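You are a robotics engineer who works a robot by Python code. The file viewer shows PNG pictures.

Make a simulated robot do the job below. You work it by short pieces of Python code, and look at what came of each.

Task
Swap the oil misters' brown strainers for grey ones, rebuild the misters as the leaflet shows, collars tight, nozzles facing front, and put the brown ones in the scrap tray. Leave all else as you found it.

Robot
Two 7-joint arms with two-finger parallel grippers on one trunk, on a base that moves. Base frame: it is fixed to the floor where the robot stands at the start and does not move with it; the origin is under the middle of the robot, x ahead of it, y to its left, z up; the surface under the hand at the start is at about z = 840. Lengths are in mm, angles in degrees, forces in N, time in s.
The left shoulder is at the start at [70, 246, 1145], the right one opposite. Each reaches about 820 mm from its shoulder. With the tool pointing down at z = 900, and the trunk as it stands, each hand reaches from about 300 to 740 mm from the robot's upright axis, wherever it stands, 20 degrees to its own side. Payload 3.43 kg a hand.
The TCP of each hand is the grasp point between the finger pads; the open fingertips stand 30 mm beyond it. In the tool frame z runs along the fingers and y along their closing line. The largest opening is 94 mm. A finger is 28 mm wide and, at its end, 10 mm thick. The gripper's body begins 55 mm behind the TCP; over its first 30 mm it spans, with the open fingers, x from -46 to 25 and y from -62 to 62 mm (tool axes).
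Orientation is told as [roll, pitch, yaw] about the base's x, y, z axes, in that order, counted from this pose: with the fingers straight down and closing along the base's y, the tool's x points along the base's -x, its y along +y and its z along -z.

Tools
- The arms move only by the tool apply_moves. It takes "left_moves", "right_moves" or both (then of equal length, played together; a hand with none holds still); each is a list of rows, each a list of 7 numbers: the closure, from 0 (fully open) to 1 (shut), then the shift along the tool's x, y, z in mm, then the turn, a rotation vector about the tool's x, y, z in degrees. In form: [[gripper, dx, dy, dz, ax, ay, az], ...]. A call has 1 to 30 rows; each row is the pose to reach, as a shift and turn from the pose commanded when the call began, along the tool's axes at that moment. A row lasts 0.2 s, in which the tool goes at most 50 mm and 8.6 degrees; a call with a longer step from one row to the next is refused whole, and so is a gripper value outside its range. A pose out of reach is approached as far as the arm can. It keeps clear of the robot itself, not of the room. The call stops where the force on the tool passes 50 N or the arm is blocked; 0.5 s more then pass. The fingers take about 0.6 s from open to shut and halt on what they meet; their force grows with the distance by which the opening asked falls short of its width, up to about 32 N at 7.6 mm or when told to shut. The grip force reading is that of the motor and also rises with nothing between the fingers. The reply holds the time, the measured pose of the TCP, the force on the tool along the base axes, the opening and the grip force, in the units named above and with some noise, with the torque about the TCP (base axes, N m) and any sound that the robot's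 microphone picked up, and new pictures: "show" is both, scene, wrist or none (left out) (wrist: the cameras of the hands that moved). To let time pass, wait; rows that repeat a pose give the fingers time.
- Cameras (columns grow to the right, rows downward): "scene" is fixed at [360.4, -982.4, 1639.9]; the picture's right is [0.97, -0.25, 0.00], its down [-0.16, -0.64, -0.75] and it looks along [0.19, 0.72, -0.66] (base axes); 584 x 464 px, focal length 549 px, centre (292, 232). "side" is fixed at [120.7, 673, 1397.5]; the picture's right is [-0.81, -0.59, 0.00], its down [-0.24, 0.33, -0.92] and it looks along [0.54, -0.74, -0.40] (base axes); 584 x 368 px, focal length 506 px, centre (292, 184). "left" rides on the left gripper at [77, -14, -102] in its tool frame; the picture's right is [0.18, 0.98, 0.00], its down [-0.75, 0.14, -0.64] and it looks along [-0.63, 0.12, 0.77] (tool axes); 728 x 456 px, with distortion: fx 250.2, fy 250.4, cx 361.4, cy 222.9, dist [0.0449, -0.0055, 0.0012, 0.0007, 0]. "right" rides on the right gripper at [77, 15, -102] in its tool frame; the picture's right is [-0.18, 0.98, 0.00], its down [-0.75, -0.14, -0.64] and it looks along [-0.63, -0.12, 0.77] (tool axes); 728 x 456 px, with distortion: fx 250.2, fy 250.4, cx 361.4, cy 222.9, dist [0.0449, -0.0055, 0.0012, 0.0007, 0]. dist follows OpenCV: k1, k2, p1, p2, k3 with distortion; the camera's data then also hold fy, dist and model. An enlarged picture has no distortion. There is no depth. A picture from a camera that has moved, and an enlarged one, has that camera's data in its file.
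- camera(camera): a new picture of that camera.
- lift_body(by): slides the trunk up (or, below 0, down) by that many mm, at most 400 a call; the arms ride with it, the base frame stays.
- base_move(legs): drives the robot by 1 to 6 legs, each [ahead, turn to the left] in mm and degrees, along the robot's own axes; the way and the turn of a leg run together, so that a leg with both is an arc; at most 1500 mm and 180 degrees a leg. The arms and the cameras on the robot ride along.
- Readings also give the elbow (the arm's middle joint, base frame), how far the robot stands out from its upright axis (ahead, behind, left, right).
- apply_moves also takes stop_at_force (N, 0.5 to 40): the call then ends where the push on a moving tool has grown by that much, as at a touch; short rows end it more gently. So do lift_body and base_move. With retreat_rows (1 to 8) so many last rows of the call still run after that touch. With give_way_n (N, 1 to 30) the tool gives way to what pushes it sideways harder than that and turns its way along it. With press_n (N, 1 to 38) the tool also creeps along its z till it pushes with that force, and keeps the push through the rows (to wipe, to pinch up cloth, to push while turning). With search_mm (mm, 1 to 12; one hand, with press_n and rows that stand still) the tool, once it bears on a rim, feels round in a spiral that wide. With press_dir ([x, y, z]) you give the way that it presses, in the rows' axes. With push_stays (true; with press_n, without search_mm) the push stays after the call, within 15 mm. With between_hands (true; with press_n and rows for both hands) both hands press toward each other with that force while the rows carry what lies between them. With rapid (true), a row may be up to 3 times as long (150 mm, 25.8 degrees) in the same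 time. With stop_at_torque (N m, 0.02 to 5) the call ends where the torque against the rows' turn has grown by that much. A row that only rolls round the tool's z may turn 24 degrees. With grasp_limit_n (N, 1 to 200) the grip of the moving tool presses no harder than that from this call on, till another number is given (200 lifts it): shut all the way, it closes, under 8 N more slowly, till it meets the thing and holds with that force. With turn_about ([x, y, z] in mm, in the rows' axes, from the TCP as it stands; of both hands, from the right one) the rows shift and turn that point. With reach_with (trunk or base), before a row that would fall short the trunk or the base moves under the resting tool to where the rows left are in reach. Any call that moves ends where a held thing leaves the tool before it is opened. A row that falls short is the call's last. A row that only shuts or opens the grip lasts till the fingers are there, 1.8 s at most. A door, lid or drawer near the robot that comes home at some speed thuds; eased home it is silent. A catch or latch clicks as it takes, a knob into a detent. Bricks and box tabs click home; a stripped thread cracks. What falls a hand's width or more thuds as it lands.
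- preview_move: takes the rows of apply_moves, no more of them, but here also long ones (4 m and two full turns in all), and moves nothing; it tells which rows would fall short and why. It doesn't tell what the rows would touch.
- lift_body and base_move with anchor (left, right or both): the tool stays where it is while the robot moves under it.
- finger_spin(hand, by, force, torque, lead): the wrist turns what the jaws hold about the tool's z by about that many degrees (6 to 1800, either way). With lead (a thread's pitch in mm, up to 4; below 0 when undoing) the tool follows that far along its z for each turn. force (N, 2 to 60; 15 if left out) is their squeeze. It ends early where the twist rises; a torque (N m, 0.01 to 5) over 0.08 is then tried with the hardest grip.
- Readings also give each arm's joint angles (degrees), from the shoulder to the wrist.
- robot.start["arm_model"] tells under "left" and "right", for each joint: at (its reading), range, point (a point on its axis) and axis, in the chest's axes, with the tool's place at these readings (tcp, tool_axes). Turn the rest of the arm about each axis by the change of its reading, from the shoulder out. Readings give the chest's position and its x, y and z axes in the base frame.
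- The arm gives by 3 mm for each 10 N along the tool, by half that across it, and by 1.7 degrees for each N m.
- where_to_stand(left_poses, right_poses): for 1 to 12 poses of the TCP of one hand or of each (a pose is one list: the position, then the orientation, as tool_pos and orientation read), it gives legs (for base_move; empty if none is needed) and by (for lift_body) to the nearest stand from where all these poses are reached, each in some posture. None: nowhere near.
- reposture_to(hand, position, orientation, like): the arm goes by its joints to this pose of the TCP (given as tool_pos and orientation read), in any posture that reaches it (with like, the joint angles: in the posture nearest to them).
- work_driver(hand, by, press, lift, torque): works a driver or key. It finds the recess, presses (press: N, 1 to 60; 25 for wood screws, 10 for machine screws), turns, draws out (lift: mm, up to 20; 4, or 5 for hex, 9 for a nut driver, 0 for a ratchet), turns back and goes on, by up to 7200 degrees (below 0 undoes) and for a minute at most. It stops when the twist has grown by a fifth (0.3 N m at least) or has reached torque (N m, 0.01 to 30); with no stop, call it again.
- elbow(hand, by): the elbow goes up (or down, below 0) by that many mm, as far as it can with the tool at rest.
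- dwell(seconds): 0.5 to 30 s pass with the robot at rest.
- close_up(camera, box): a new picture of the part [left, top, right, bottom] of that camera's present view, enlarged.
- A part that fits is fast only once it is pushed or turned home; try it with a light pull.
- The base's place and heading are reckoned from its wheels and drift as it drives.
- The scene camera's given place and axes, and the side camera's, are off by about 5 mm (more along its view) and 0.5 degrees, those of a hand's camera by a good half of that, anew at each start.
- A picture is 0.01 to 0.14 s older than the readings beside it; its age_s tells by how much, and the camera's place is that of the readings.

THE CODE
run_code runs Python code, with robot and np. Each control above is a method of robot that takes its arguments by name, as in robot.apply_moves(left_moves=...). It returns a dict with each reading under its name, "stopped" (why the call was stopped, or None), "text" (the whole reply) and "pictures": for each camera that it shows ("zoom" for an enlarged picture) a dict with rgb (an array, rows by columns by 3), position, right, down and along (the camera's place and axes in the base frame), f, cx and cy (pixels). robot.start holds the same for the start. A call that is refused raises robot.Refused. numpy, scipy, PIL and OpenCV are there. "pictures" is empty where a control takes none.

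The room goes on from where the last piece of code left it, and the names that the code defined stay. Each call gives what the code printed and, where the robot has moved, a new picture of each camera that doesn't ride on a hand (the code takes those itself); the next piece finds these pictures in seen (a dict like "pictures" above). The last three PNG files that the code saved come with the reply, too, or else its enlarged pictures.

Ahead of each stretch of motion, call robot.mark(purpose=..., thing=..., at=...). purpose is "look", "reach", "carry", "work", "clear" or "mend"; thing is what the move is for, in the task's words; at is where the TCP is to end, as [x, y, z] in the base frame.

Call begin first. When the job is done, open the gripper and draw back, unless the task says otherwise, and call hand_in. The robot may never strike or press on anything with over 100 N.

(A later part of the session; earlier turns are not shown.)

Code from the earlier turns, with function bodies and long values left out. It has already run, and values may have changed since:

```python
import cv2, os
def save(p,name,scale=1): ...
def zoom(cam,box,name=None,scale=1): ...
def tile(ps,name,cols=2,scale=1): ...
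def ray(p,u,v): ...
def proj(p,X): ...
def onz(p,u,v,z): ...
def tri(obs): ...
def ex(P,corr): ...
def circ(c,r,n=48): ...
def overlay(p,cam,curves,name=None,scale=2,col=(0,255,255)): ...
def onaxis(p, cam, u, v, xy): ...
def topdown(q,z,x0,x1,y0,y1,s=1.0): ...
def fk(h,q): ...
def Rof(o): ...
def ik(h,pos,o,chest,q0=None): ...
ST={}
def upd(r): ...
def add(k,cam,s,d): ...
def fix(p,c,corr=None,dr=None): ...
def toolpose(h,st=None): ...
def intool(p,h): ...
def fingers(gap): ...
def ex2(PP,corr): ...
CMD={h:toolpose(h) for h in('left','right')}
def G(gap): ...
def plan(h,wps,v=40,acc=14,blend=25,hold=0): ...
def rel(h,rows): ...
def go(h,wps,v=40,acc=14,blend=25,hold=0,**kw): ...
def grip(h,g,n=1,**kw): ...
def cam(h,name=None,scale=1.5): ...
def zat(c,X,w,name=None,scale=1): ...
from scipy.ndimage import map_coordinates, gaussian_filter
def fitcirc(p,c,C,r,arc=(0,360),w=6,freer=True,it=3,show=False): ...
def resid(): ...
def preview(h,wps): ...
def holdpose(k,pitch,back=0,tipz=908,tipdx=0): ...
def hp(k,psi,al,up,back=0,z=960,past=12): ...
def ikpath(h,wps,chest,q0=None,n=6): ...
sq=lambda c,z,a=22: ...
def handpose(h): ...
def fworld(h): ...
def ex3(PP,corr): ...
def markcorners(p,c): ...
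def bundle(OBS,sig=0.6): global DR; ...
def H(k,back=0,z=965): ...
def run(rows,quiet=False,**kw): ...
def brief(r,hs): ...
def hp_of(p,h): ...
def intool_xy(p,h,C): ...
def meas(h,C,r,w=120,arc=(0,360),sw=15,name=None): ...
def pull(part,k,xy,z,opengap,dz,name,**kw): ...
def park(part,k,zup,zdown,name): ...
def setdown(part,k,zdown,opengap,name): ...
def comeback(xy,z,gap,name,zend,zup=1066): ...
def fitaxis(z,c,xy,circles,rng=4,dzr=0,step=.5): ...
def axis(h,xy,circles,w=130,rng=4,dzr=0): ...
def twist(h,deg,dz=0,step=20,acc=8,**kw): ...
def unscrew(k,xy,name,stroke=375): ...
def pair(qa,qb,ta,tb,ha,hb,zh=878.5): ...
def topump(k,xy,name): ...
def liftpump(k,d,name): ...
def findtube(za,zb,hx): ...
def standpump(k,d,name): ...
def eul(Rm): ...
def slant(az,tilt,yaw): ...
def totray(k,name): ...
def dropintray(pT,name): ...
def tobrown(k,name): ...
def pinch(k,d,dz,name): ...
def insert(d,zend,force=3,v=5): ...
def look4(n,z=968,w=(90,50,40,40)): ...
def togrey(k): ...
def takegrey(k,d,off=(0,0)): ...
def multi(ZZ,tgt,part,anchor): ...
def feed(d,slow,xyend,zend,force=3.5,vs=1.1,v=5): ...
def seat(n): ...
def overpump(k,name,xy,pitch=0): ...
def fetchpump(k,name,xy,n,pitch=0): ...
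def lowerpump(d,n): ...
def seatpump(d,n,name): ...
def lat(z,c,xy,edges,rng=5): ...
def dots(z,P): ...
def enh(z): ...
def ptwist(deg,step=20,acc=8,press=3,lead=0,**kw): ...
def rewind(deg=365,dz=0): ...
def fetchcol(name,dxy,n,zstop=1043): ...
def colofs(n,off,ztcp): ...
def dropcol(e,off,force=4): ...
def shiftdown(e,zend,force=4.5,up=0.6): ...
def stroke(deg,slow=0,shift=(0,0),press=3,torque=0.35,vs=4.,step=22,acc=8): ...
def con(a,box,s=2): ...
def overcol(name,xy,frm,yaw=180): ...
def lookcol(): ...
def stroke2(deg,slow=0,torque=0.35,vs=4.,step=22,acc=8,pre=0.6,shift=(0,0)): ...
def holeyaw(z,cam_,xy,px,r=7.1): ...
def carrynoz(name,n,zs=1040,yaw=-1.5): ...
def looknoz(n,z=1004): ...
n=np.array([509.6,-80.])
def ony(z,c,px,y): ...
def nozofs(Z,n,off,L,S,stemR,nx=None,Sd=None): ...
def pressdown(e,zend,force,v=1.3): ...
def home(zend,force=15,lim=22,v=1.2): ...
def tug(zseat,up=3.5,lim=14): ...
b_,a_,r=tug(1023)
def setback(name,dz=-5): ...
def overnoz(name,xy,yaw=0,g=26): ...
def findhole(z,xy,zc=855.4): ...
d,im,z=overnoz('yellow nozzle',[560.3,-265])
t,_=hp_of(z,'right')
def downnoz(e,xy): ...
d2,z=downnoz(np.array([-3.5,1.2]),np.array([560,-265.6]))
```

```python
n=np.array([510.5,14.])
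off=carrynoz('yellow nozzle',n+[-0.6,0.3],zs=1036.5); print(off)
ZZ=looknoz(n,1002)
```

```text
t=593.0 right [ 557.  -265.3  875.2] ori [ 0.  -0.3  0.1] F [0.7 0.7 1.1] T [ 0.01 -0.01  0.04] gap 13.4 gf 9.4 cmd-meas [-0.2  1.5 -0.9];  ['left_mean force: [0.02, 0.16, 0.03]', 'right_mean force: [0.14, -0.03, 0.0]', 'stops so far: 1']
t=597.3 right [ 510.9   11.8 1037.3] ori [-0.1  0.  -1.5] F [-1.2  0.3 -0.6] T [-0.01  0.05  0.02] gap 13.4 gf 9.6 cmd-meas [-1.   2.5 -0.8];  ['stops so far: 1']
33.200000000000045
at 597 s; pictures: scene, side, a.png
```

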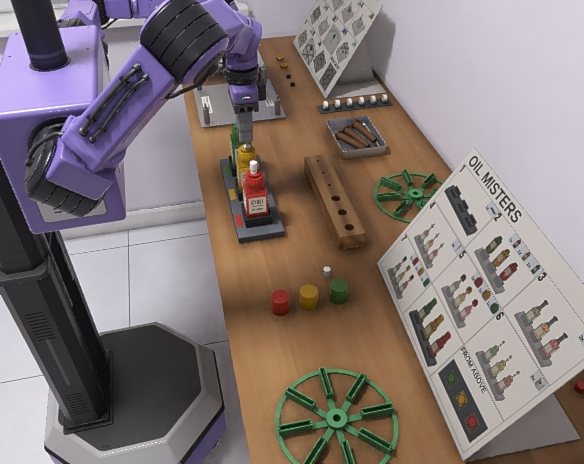

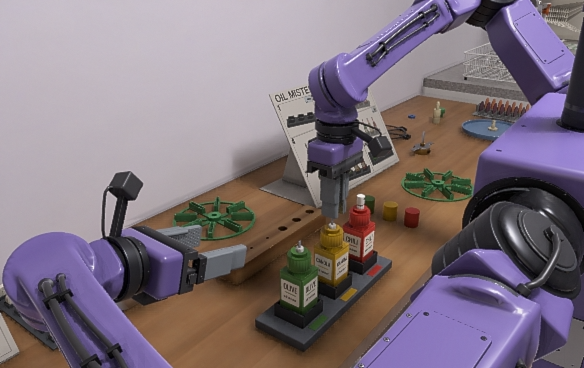

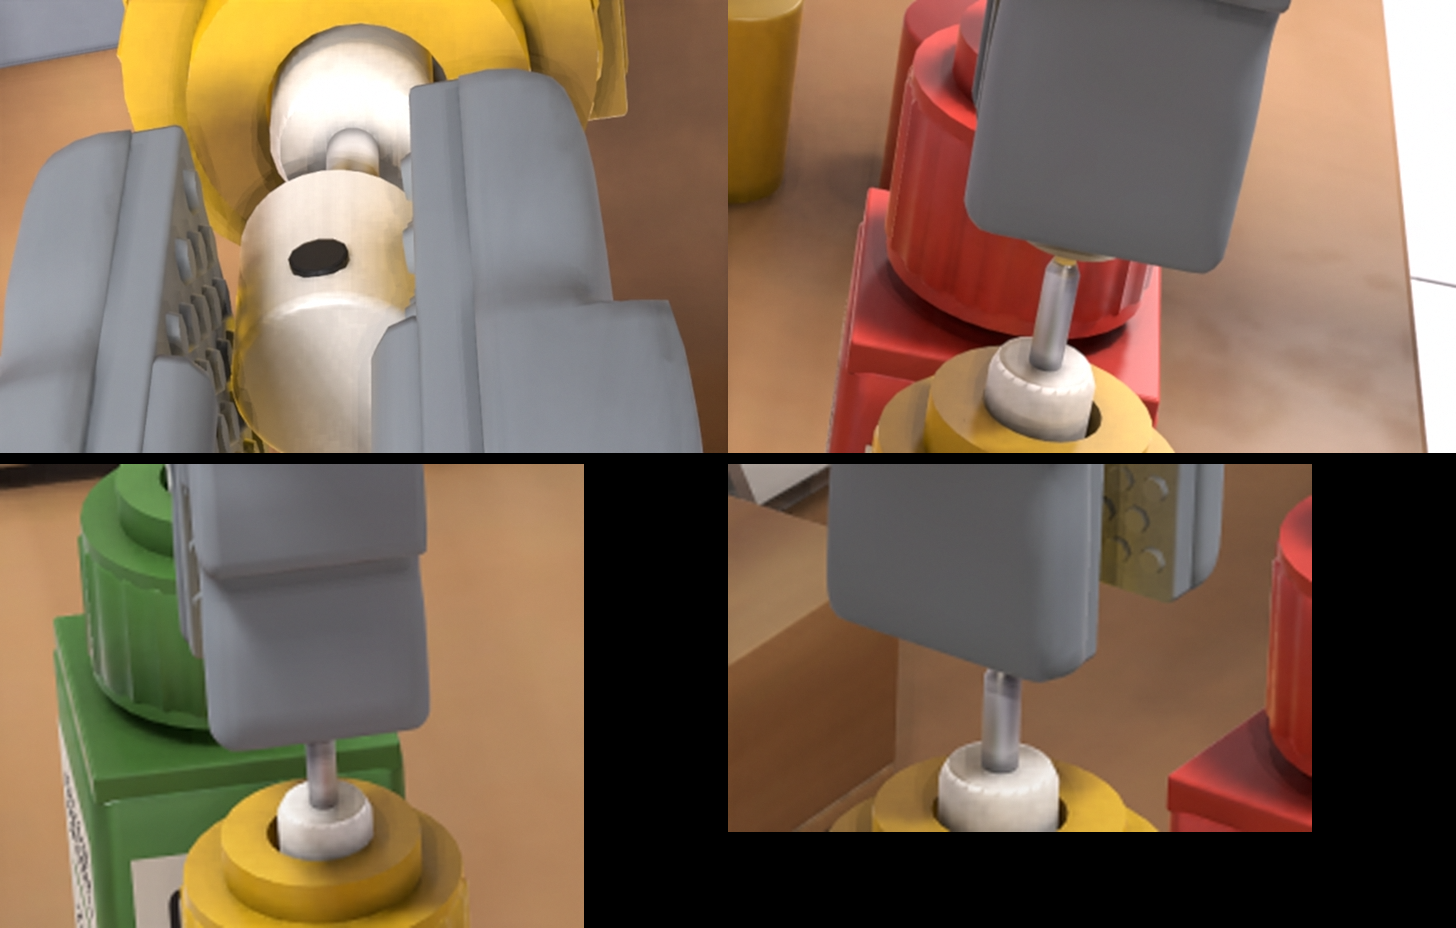

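```python
im,nz,st=nozofs(ZZ,n,off,[(965,200),(1228,240),(1064,272)],[(209,720),(430,700),(320,750)],None)
zl=zat('left',[*n,1002],30)
tile([im,enh(zl)],'a.png')
```

```text
nozzle rel hand [-0.4  0.2] 0.79  pump rel hand [-1.5  2. ] 1.0 0.51
left finger width 29.4 stem rel hand x 1.48 stem z 996.4 finger z 1006.6 1007.7
scene finger width 29.5 stem rel hand x 1.78 stem z 993.0 finger z 1008.7 1007.0
at 597 s; pictures: a.png
```

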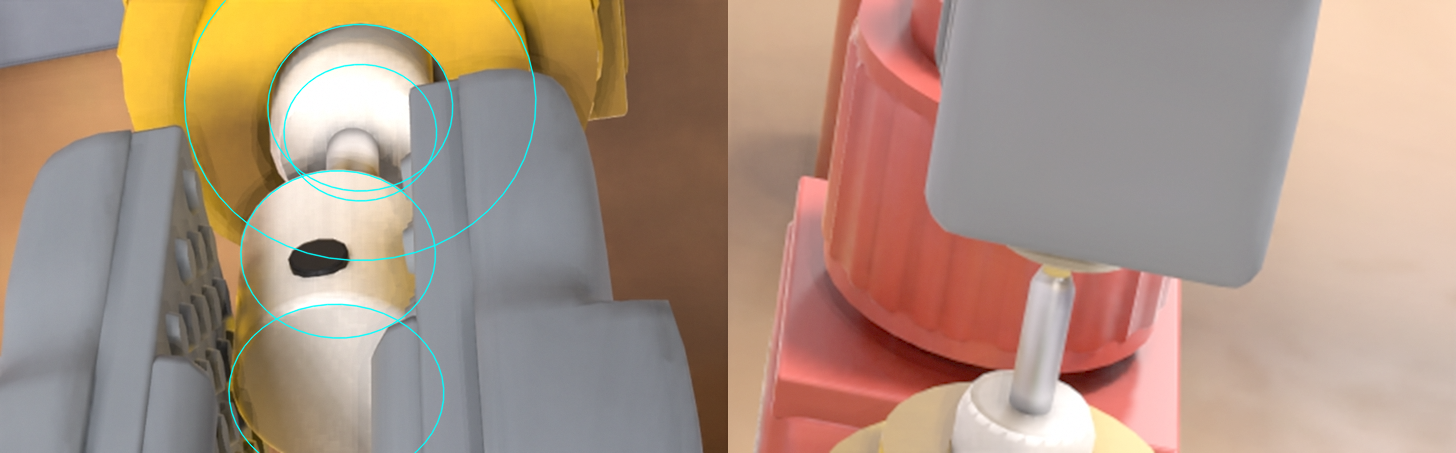

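```python
c,Rm=CMD['right']; e=np.array([1.1,0.4,0])
r=run({'right':[(c+e*a+[0,0,z],Rm,1.) for a,z in ((.6,-.7),(1,-1.6),(1,-2.4))]},stop_at_force=3)
ZZ=looknoz(n,1002)
```

```text
t=598.5 right [ 510.3   14.7 1034.7] ori [-0.1  0.1 -1.5] F [0.2 0.7 0. ] T [-0.01 -0.01 -0.02] gap 13.4 gf 10.0 cmd-meas [ 0.7  0.  -0.6];  ['stops so far: 1']
at 598 s; pictures: scene, side, a.png
```

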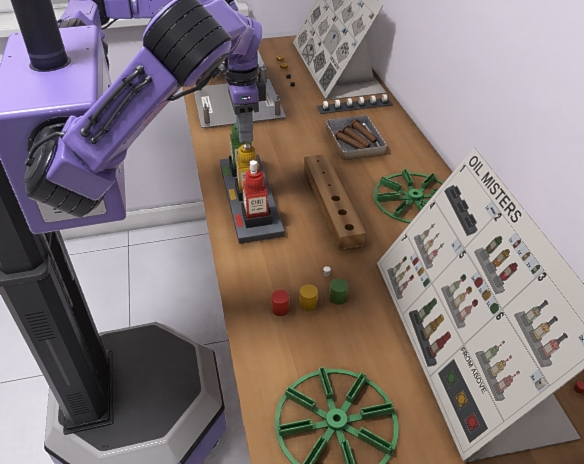

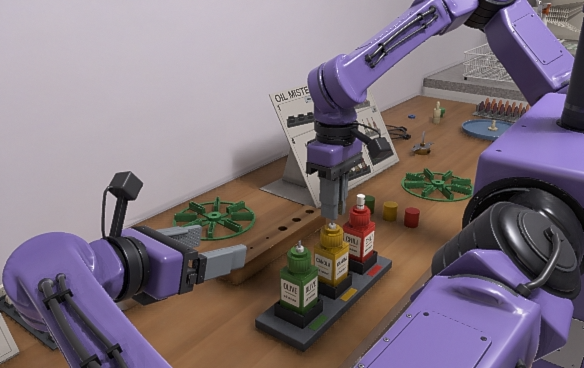

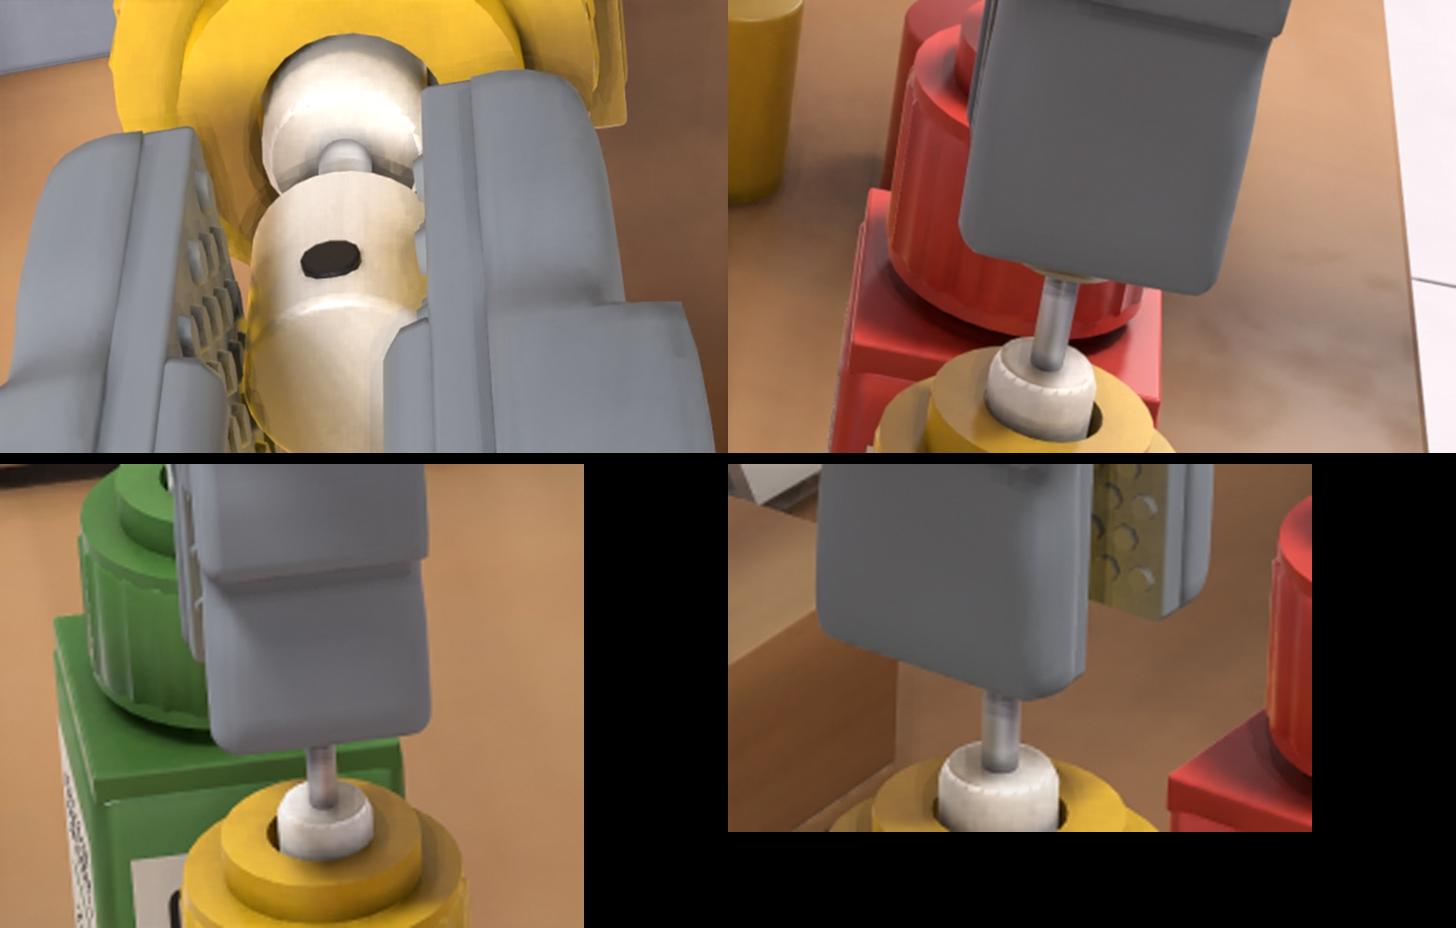

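```python
robot.mark(purpose='work',thing='yellow nozzle',at=[511,14.2,1024])
c,Rm=CMD['right']; e=np.array([0.7,-0.4,0])
P=[c+e*.8+[0,0,-.2],c+e+[0,0,-.8]]+[c+e+[0,0,-z] for z in np.arange(2,6.5,1.1)]
r=run({'right':[(p,Rm,1.) for p in P]},stop_at_force=5)
if not r['stopped'] or ST['right_tool_pos'][2]<1029.3:
    r=home(1018)
ZZ=looknoz(n,1000)
```

```text
t=600.7 right [ 510.6   13.2 1031.8] ori [-0.1  0.1 -1.5] F [-0.7 -0.5  0.3] T [ 0.04  0.02 -0.02] gap 13.4 gf 9.2 cmd-meas [ 1.1  1.1 -0. ];  ['stops so far: 1', "stopped in row 7 (right hand): the force on the tool changed by as much as was asked; the commanded pose now lies on the row's line, as far along as t"]
at 601 s; pictures: scene, side, a.png
```

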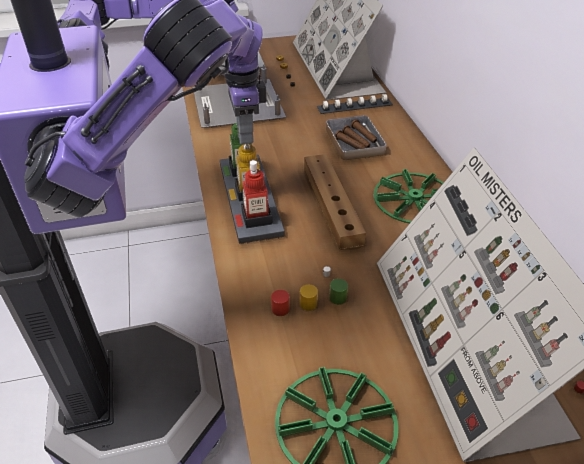

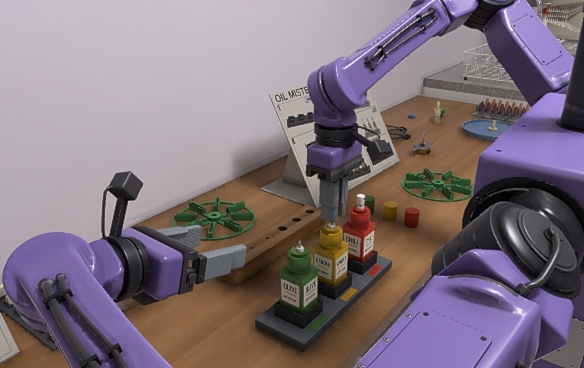

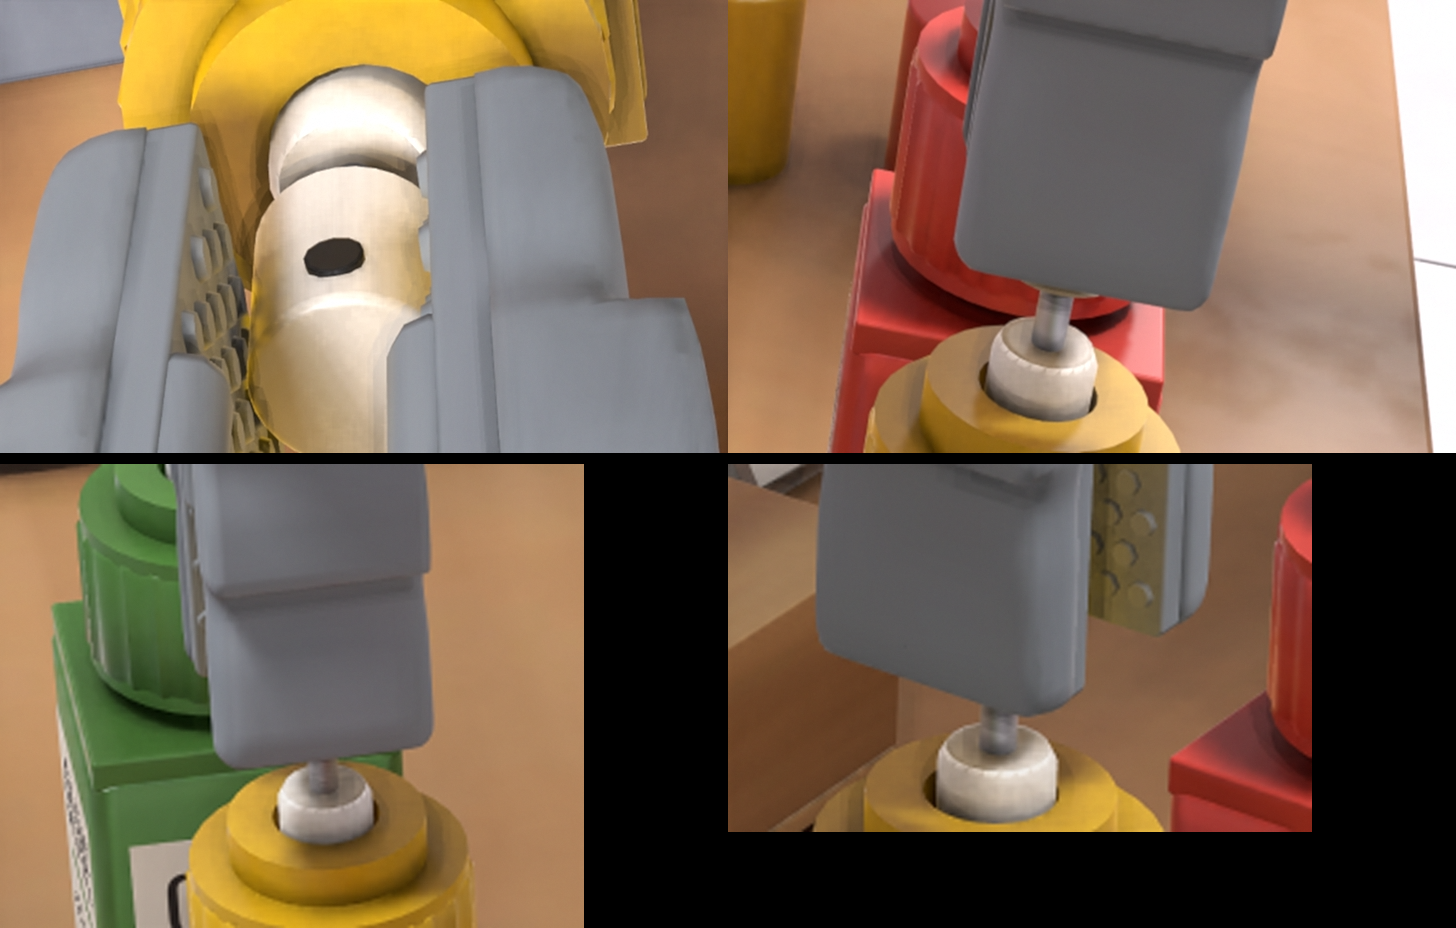

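```python
print(CMD['right'][0],ST['time_s'])
zl=zat('left',[*n,994],30); zd=zat('side',[*n,994],26)
im,nz,st=nozofs(ZZ,n,off,[(957,240),(1212,285),(1053,310)],[(214,735),(434,720),(322,775)],None)
tile([im,enh(zl),zd],'a.png')
```

```text
[ 511.7   14.3 1031.8] 600.7
nozzle rel hand [-0.5  0.2] 0.79  pump rel hand [0.3 0.8] -1.5 0.52
left finger width 29.0 stem rel hand x 1.41 stem z 989.8 finger z 1000.9 1001.2
scene finger width 29.5 stem rel hand x 1.19 stem z 986.8 finger z 1003.4 1001.0
at 601 s; pictures: a.png
```

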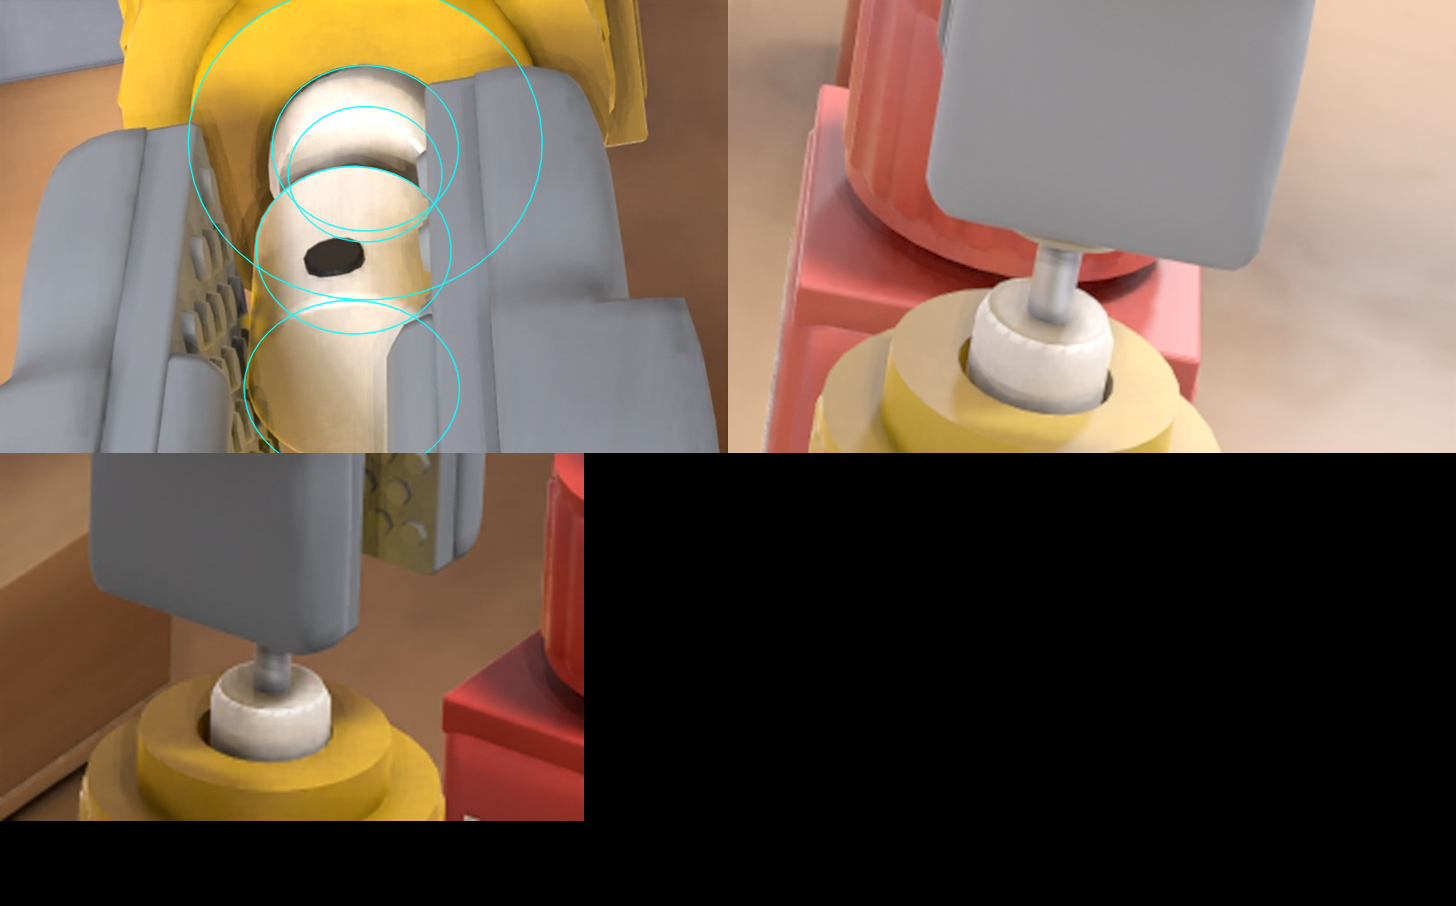

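```python
robot.mark(purpose='work',thing='yellow nozzle',at=[511,14,1026])
r=home(1020.3)
ZZ=looknoz(n,1000)
```

```text
t=603.2 right [ 511.    13.6 1025.6] ori [ 0.2 -0.2 -1.4] F [-0.3 -0.5 13.4] T [-0.03 -0.03  0.01] gap 13.6 gf 18.3 cmd-meas [ 0.7  0.7 -6.1];  ['heard: snap', 'stops so far: 1']
heard snap
at 603 s; pictures: scene, side, a.png
```

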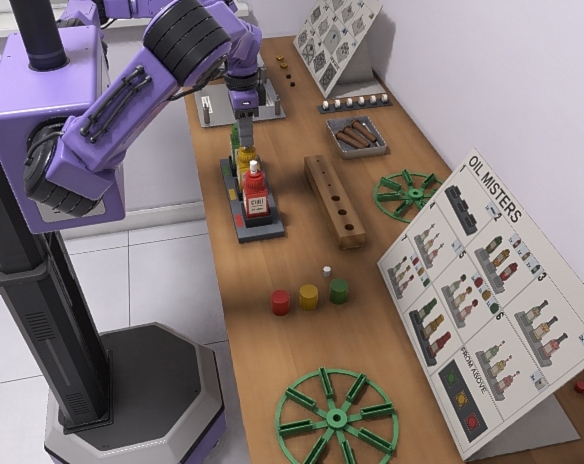

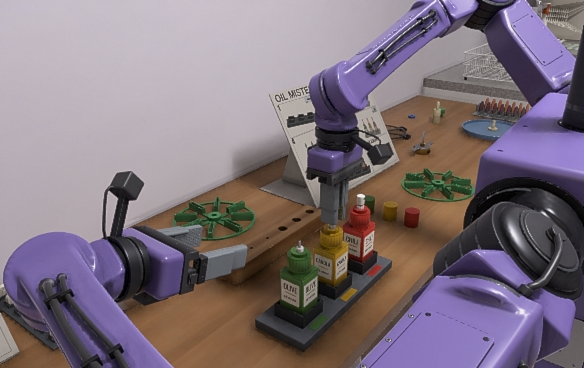

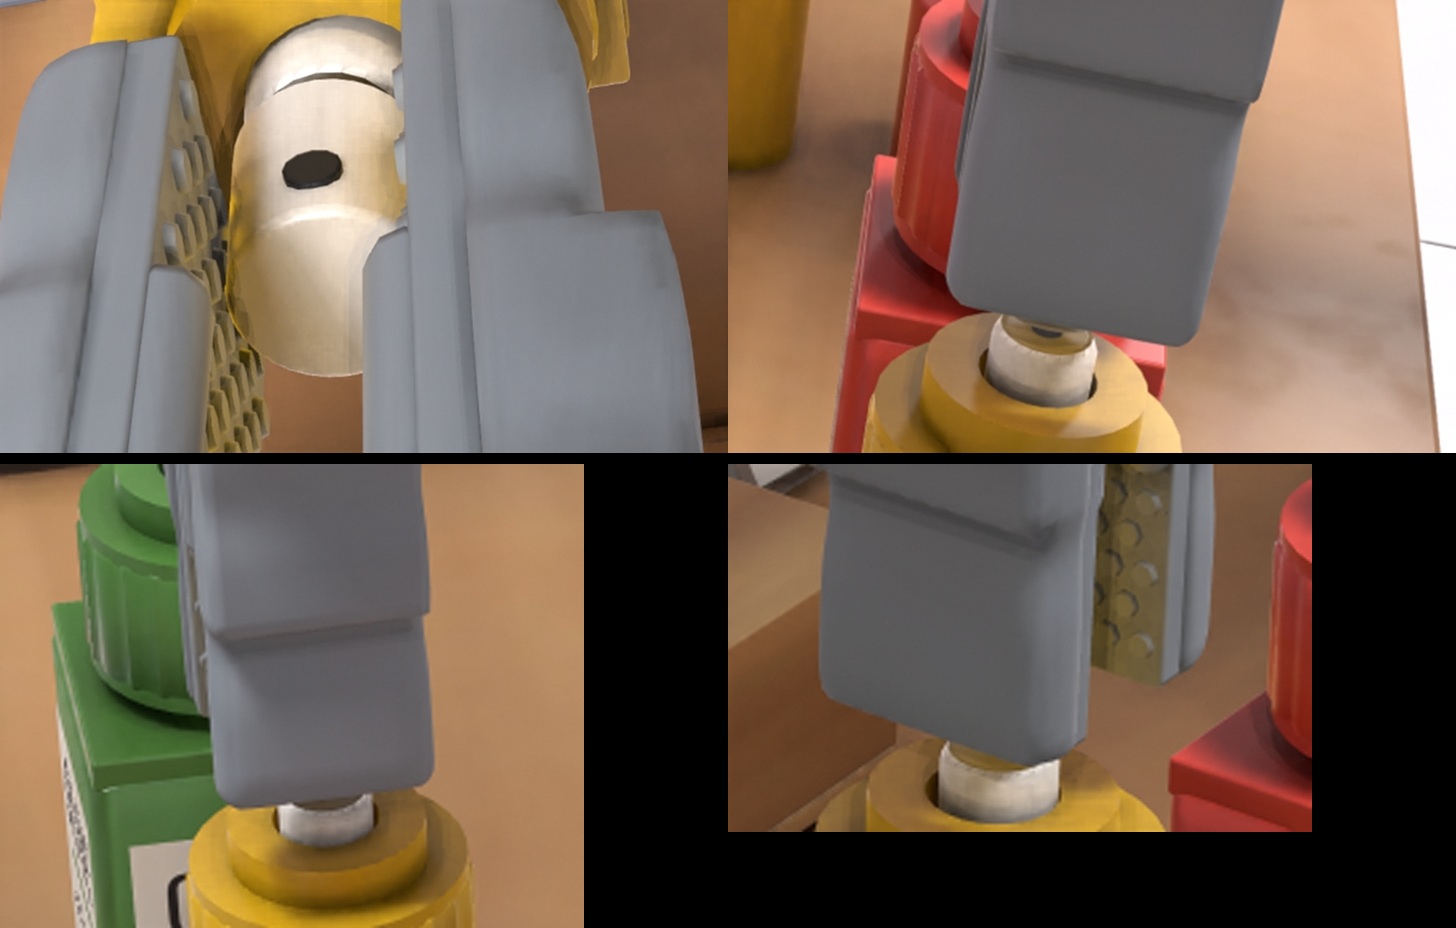

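```python
b_,a_,r=tug(1025.6,up=2.8)
tile([b_,a_],'a.png')
```

```text
t=604.4 right [ 511.    12.5 1029.2] ori [ 0.3 -0.4 -1.4] F [-0.3  0.6 -0.9] T [0.03 0.   0.03] gap 13.2 gf 13.3 cmd-meas [ 0.7  1.8 -0.8];  ['left_mean force: [-0.04, 0.13, -0.11]', 'right_mean force: [-0.11, -0.64, -0.61]', 'stops so far: 1']
pull [-0.11, -0.64, -0.61] None
at 604 s; pictures: scene, side, a.png
```

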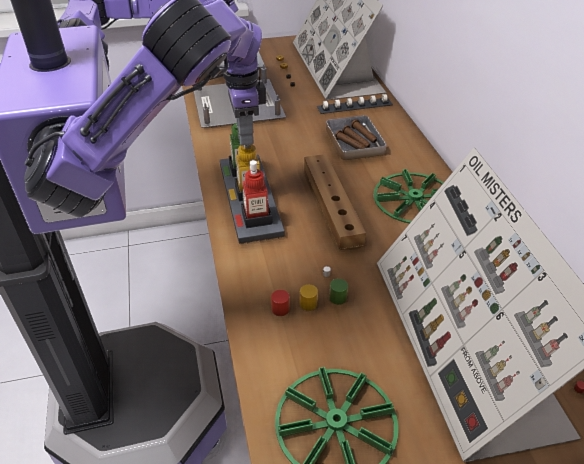

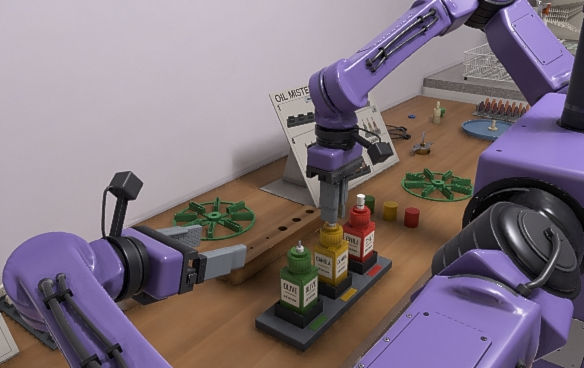

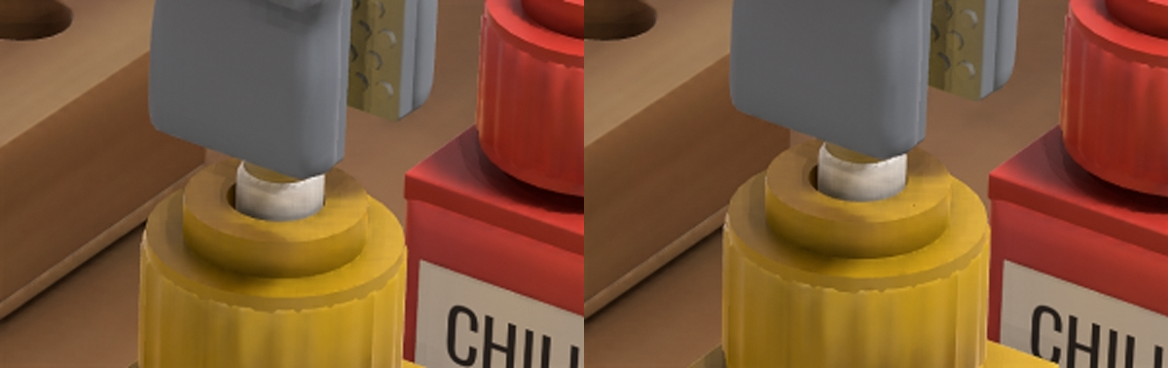

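```python
setback('yellow nozzle',-4.2)
grip('right',G(26),quiet=True)
d,im,z=overnoz('green nozzle',[612.5,-263.4])
t,_=hp_of(z,'right'); print(findhole(z,t[:2]+d))
tile([im,zat('side',[510,-30,995],90),zat('left',[*n,995],90)],'a.png')
```

```text
t=605.3 right [ 511.3   13.1 1025.5] ori [ 0.3 -0.4 -1.4] F [-0.5  0.3  3.3] T [-0.02  0.02 -0.02] gap 13.2 gf 13.4 cmd-meas [ 0.4  1.2 -1.3];  ['stops so far: 1']
t=609.6 right [ 615.3 -266.1  899.1] ori [-0.1 -0.1  0.2] F [ 0.  -0.4  1.2] T [-0.01  0.    0.02] gap 26.5 gf 0.1 cmd-meas [-2.8  2.7  0.9];  ['stops so far: 1']
axis [ 614.8 -266.2   -1.5] score 0.99 rel hand [-1.3   1.67] hand [ 616.1  -267.87  900.78]
((np.float64(314.4464459591042), np.float64(135.97517039922104)), (np.float64(-0.5663770612132059), np.float64(853.2086414391218)))
at 610 s; pictures: scene, side, a.png
```

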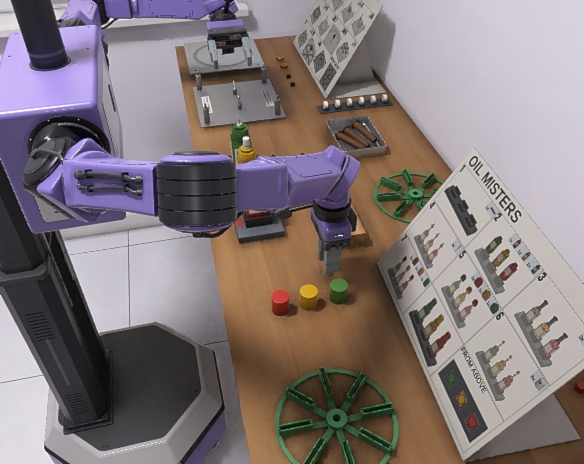

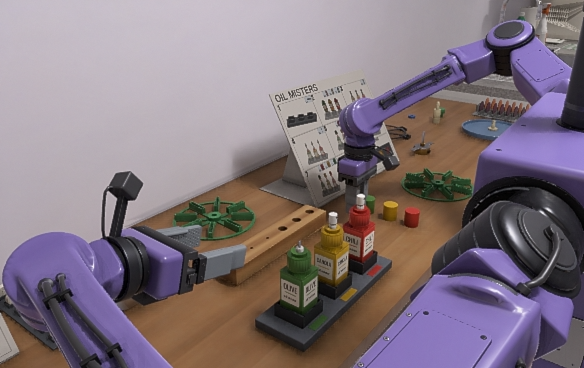

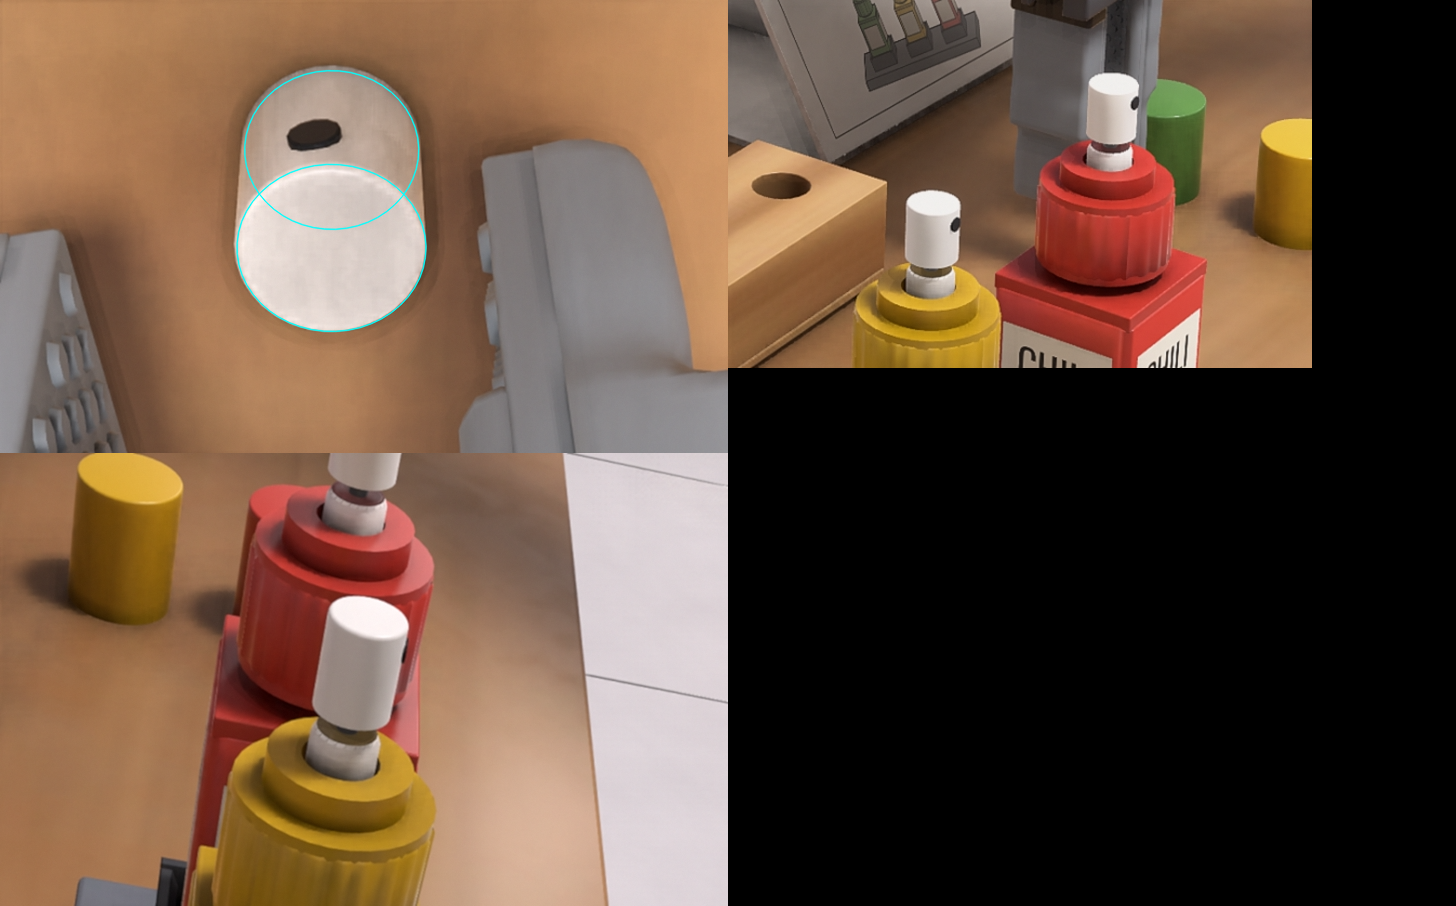

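```python
d2,z=downnoz(np.array([-0.4,1.2]),np.array([614.8,-266.2]))
assert np.linalg.norm(d2)<3
n=np.array([513.6,109.])
off=carrynoz('green nozzle',n+[0.2,0.7],zs=1036.5); print(off)
ZZ=looknoz(n,1002)
```

```text
t=611.1 right [ 613.3 -262.9  875.3] ori [ 0.3 -0.1  0.2] F [ 0.2  0.1 -0.5] T [-0.01 -0.02 -0.01] gap 22.5 gf 0.0 cmd-meas [-1.2  0.7 -1. ];  ['stops so far: 1']
axis [ 614.4 -264.1    0. ] score 1.12 rel hand [-1.68 -0.8 ] hand [ 616.08 -263.3   876.1 ]
t=612.5 right [ 613.6 -262.7  875.3] ori [ 0.3 -0.1  0.1] F [0.8 0.5 1.7] T [ 0.01 -0.02  0.07] gap 13.5 gf 9.2 cmd-meas [-1.5  0.5 -1. ];  ['left_mean force: [-0.12, 0.11, 0.08]', 'right_mean force: [-0.07, 0.12, 0.11]', 'stops so far: 1']
t=617.0 right [ 514.   109.3 1036.9] ori [ 0.1  0.  -1.4] F [0.2 0.3 0.1] T [ 0.    0.02 -0.01] gap 13.5 gf 10.3 cmd-meas [-0.2  0.4 -0.4];  ['stops so far: 1']
33.299999999999955
at 617 s; pictures: scene, side, a.png
```

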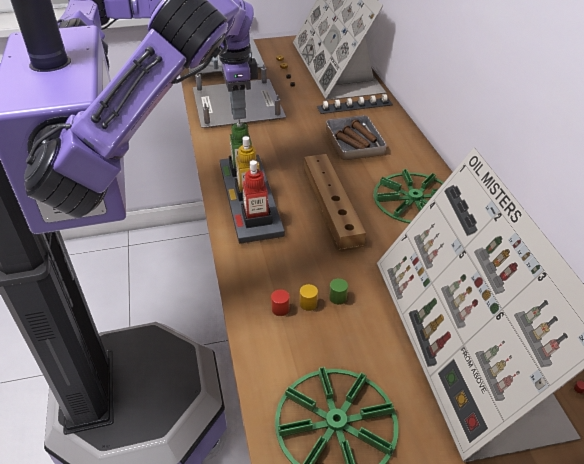

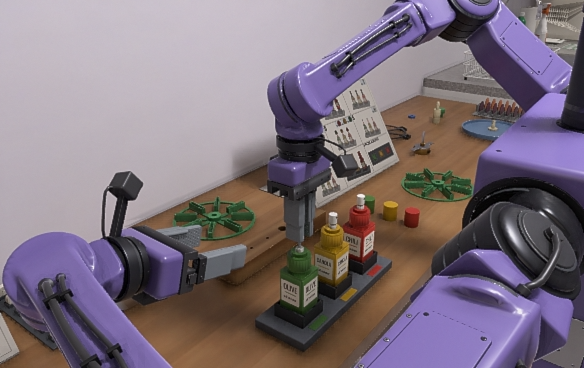

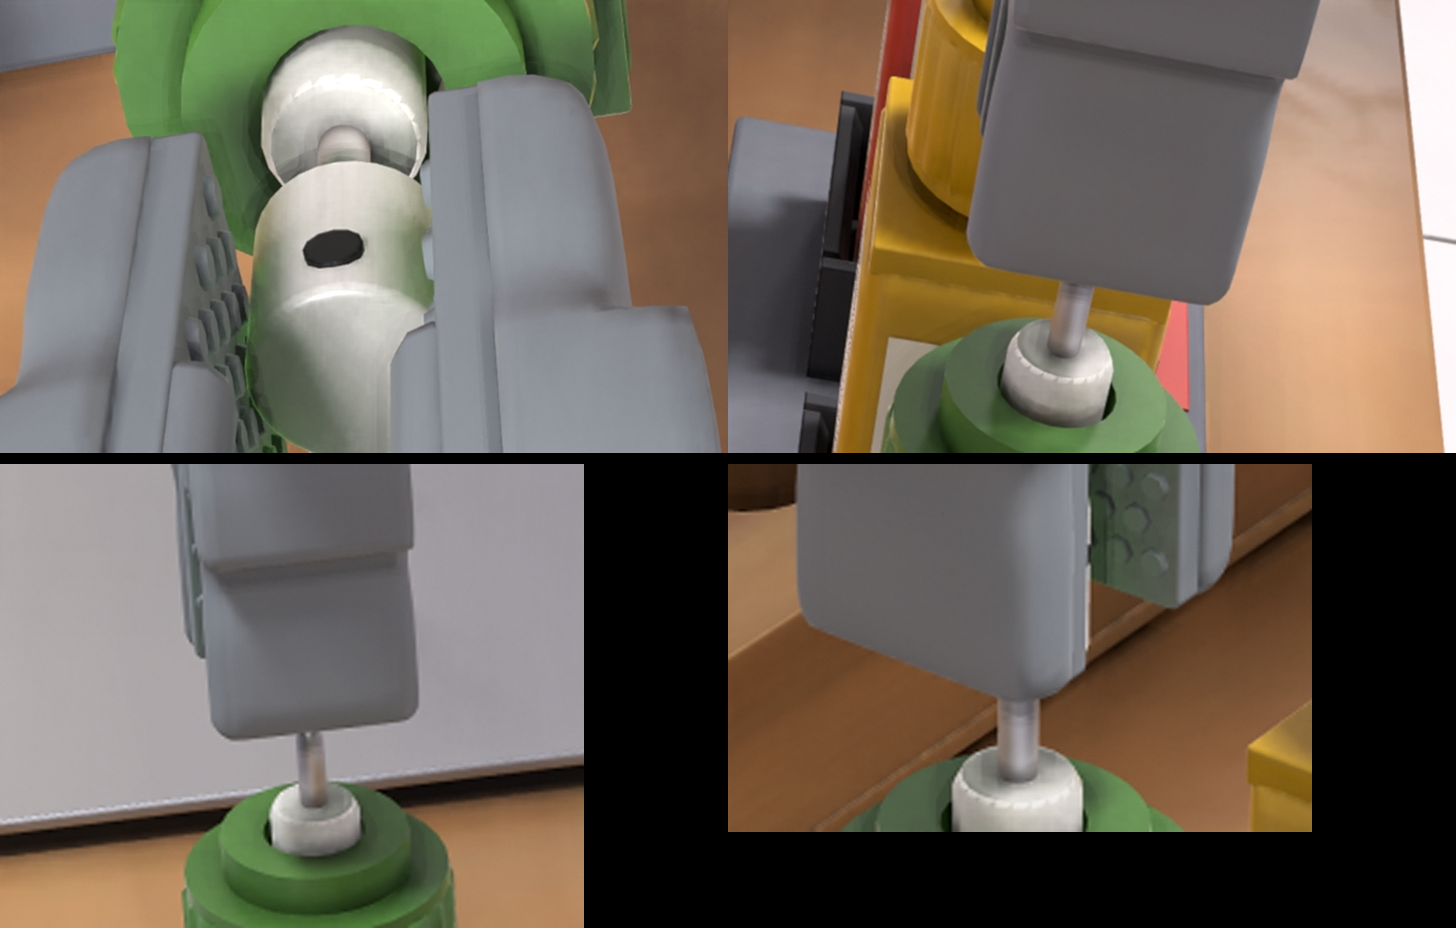

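```python
im,nz,st=nozofs(ZZ,n,off,[(969,228),(1235,275),(1075,297)],[(211,710),(419,695),(311,745)],None)
tile([im,enh(zat('left',[*n,1000],40)),zat('side',[*n,1003],28)],'a.png')
```

```text
nozzle rel hand [-1.5  0.3] 0.77  pump rel hand [ 0.1 -1. ] -2.0 0.50
left finger width 29.5 stem rel hand x 0.18 stem z 992.7 finger z 1007.3 1007.0
scene finger width 29.4 stem rel hand x 0.47 stem z 993.6 finger z 1007.4 1005.5
at 617 s; pictures: a.png
```

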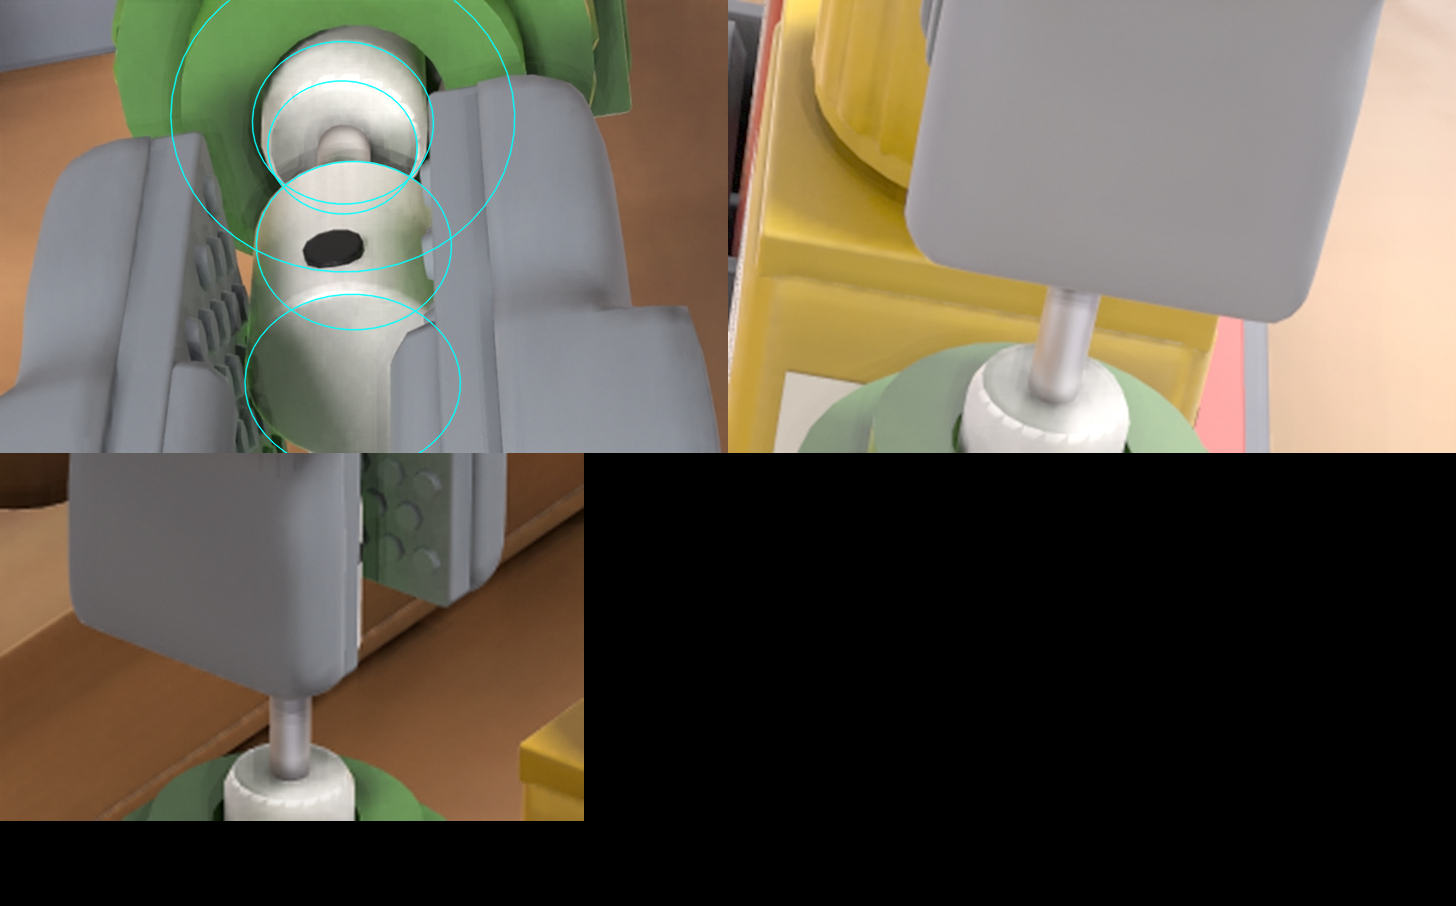

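```python
c,Rm=CMD['right']; e=np.array([0.3,-0.8,0])
r=run({'right':[(c+e*a+[0,0,z],Rm,1.) for a,z in ((.6,-.5),(1,-1.1),(1,-1.6))]},stop_at_force=3)
ZZ=looknoz(n,1002)
```

```text
t=618.0 right [ 514.4  107.6 1034.2] ori [ 0.1  0.  -1.4] F [ 0.2 -0.3 -0.2] T [-0.02  0.01  0.03] gap 13.5 gf 9.0 cmd-meas [-0.3  1.3  0.7];  ['stops so far: 1']
at 618 s; pictures: scene, side, a.png
```

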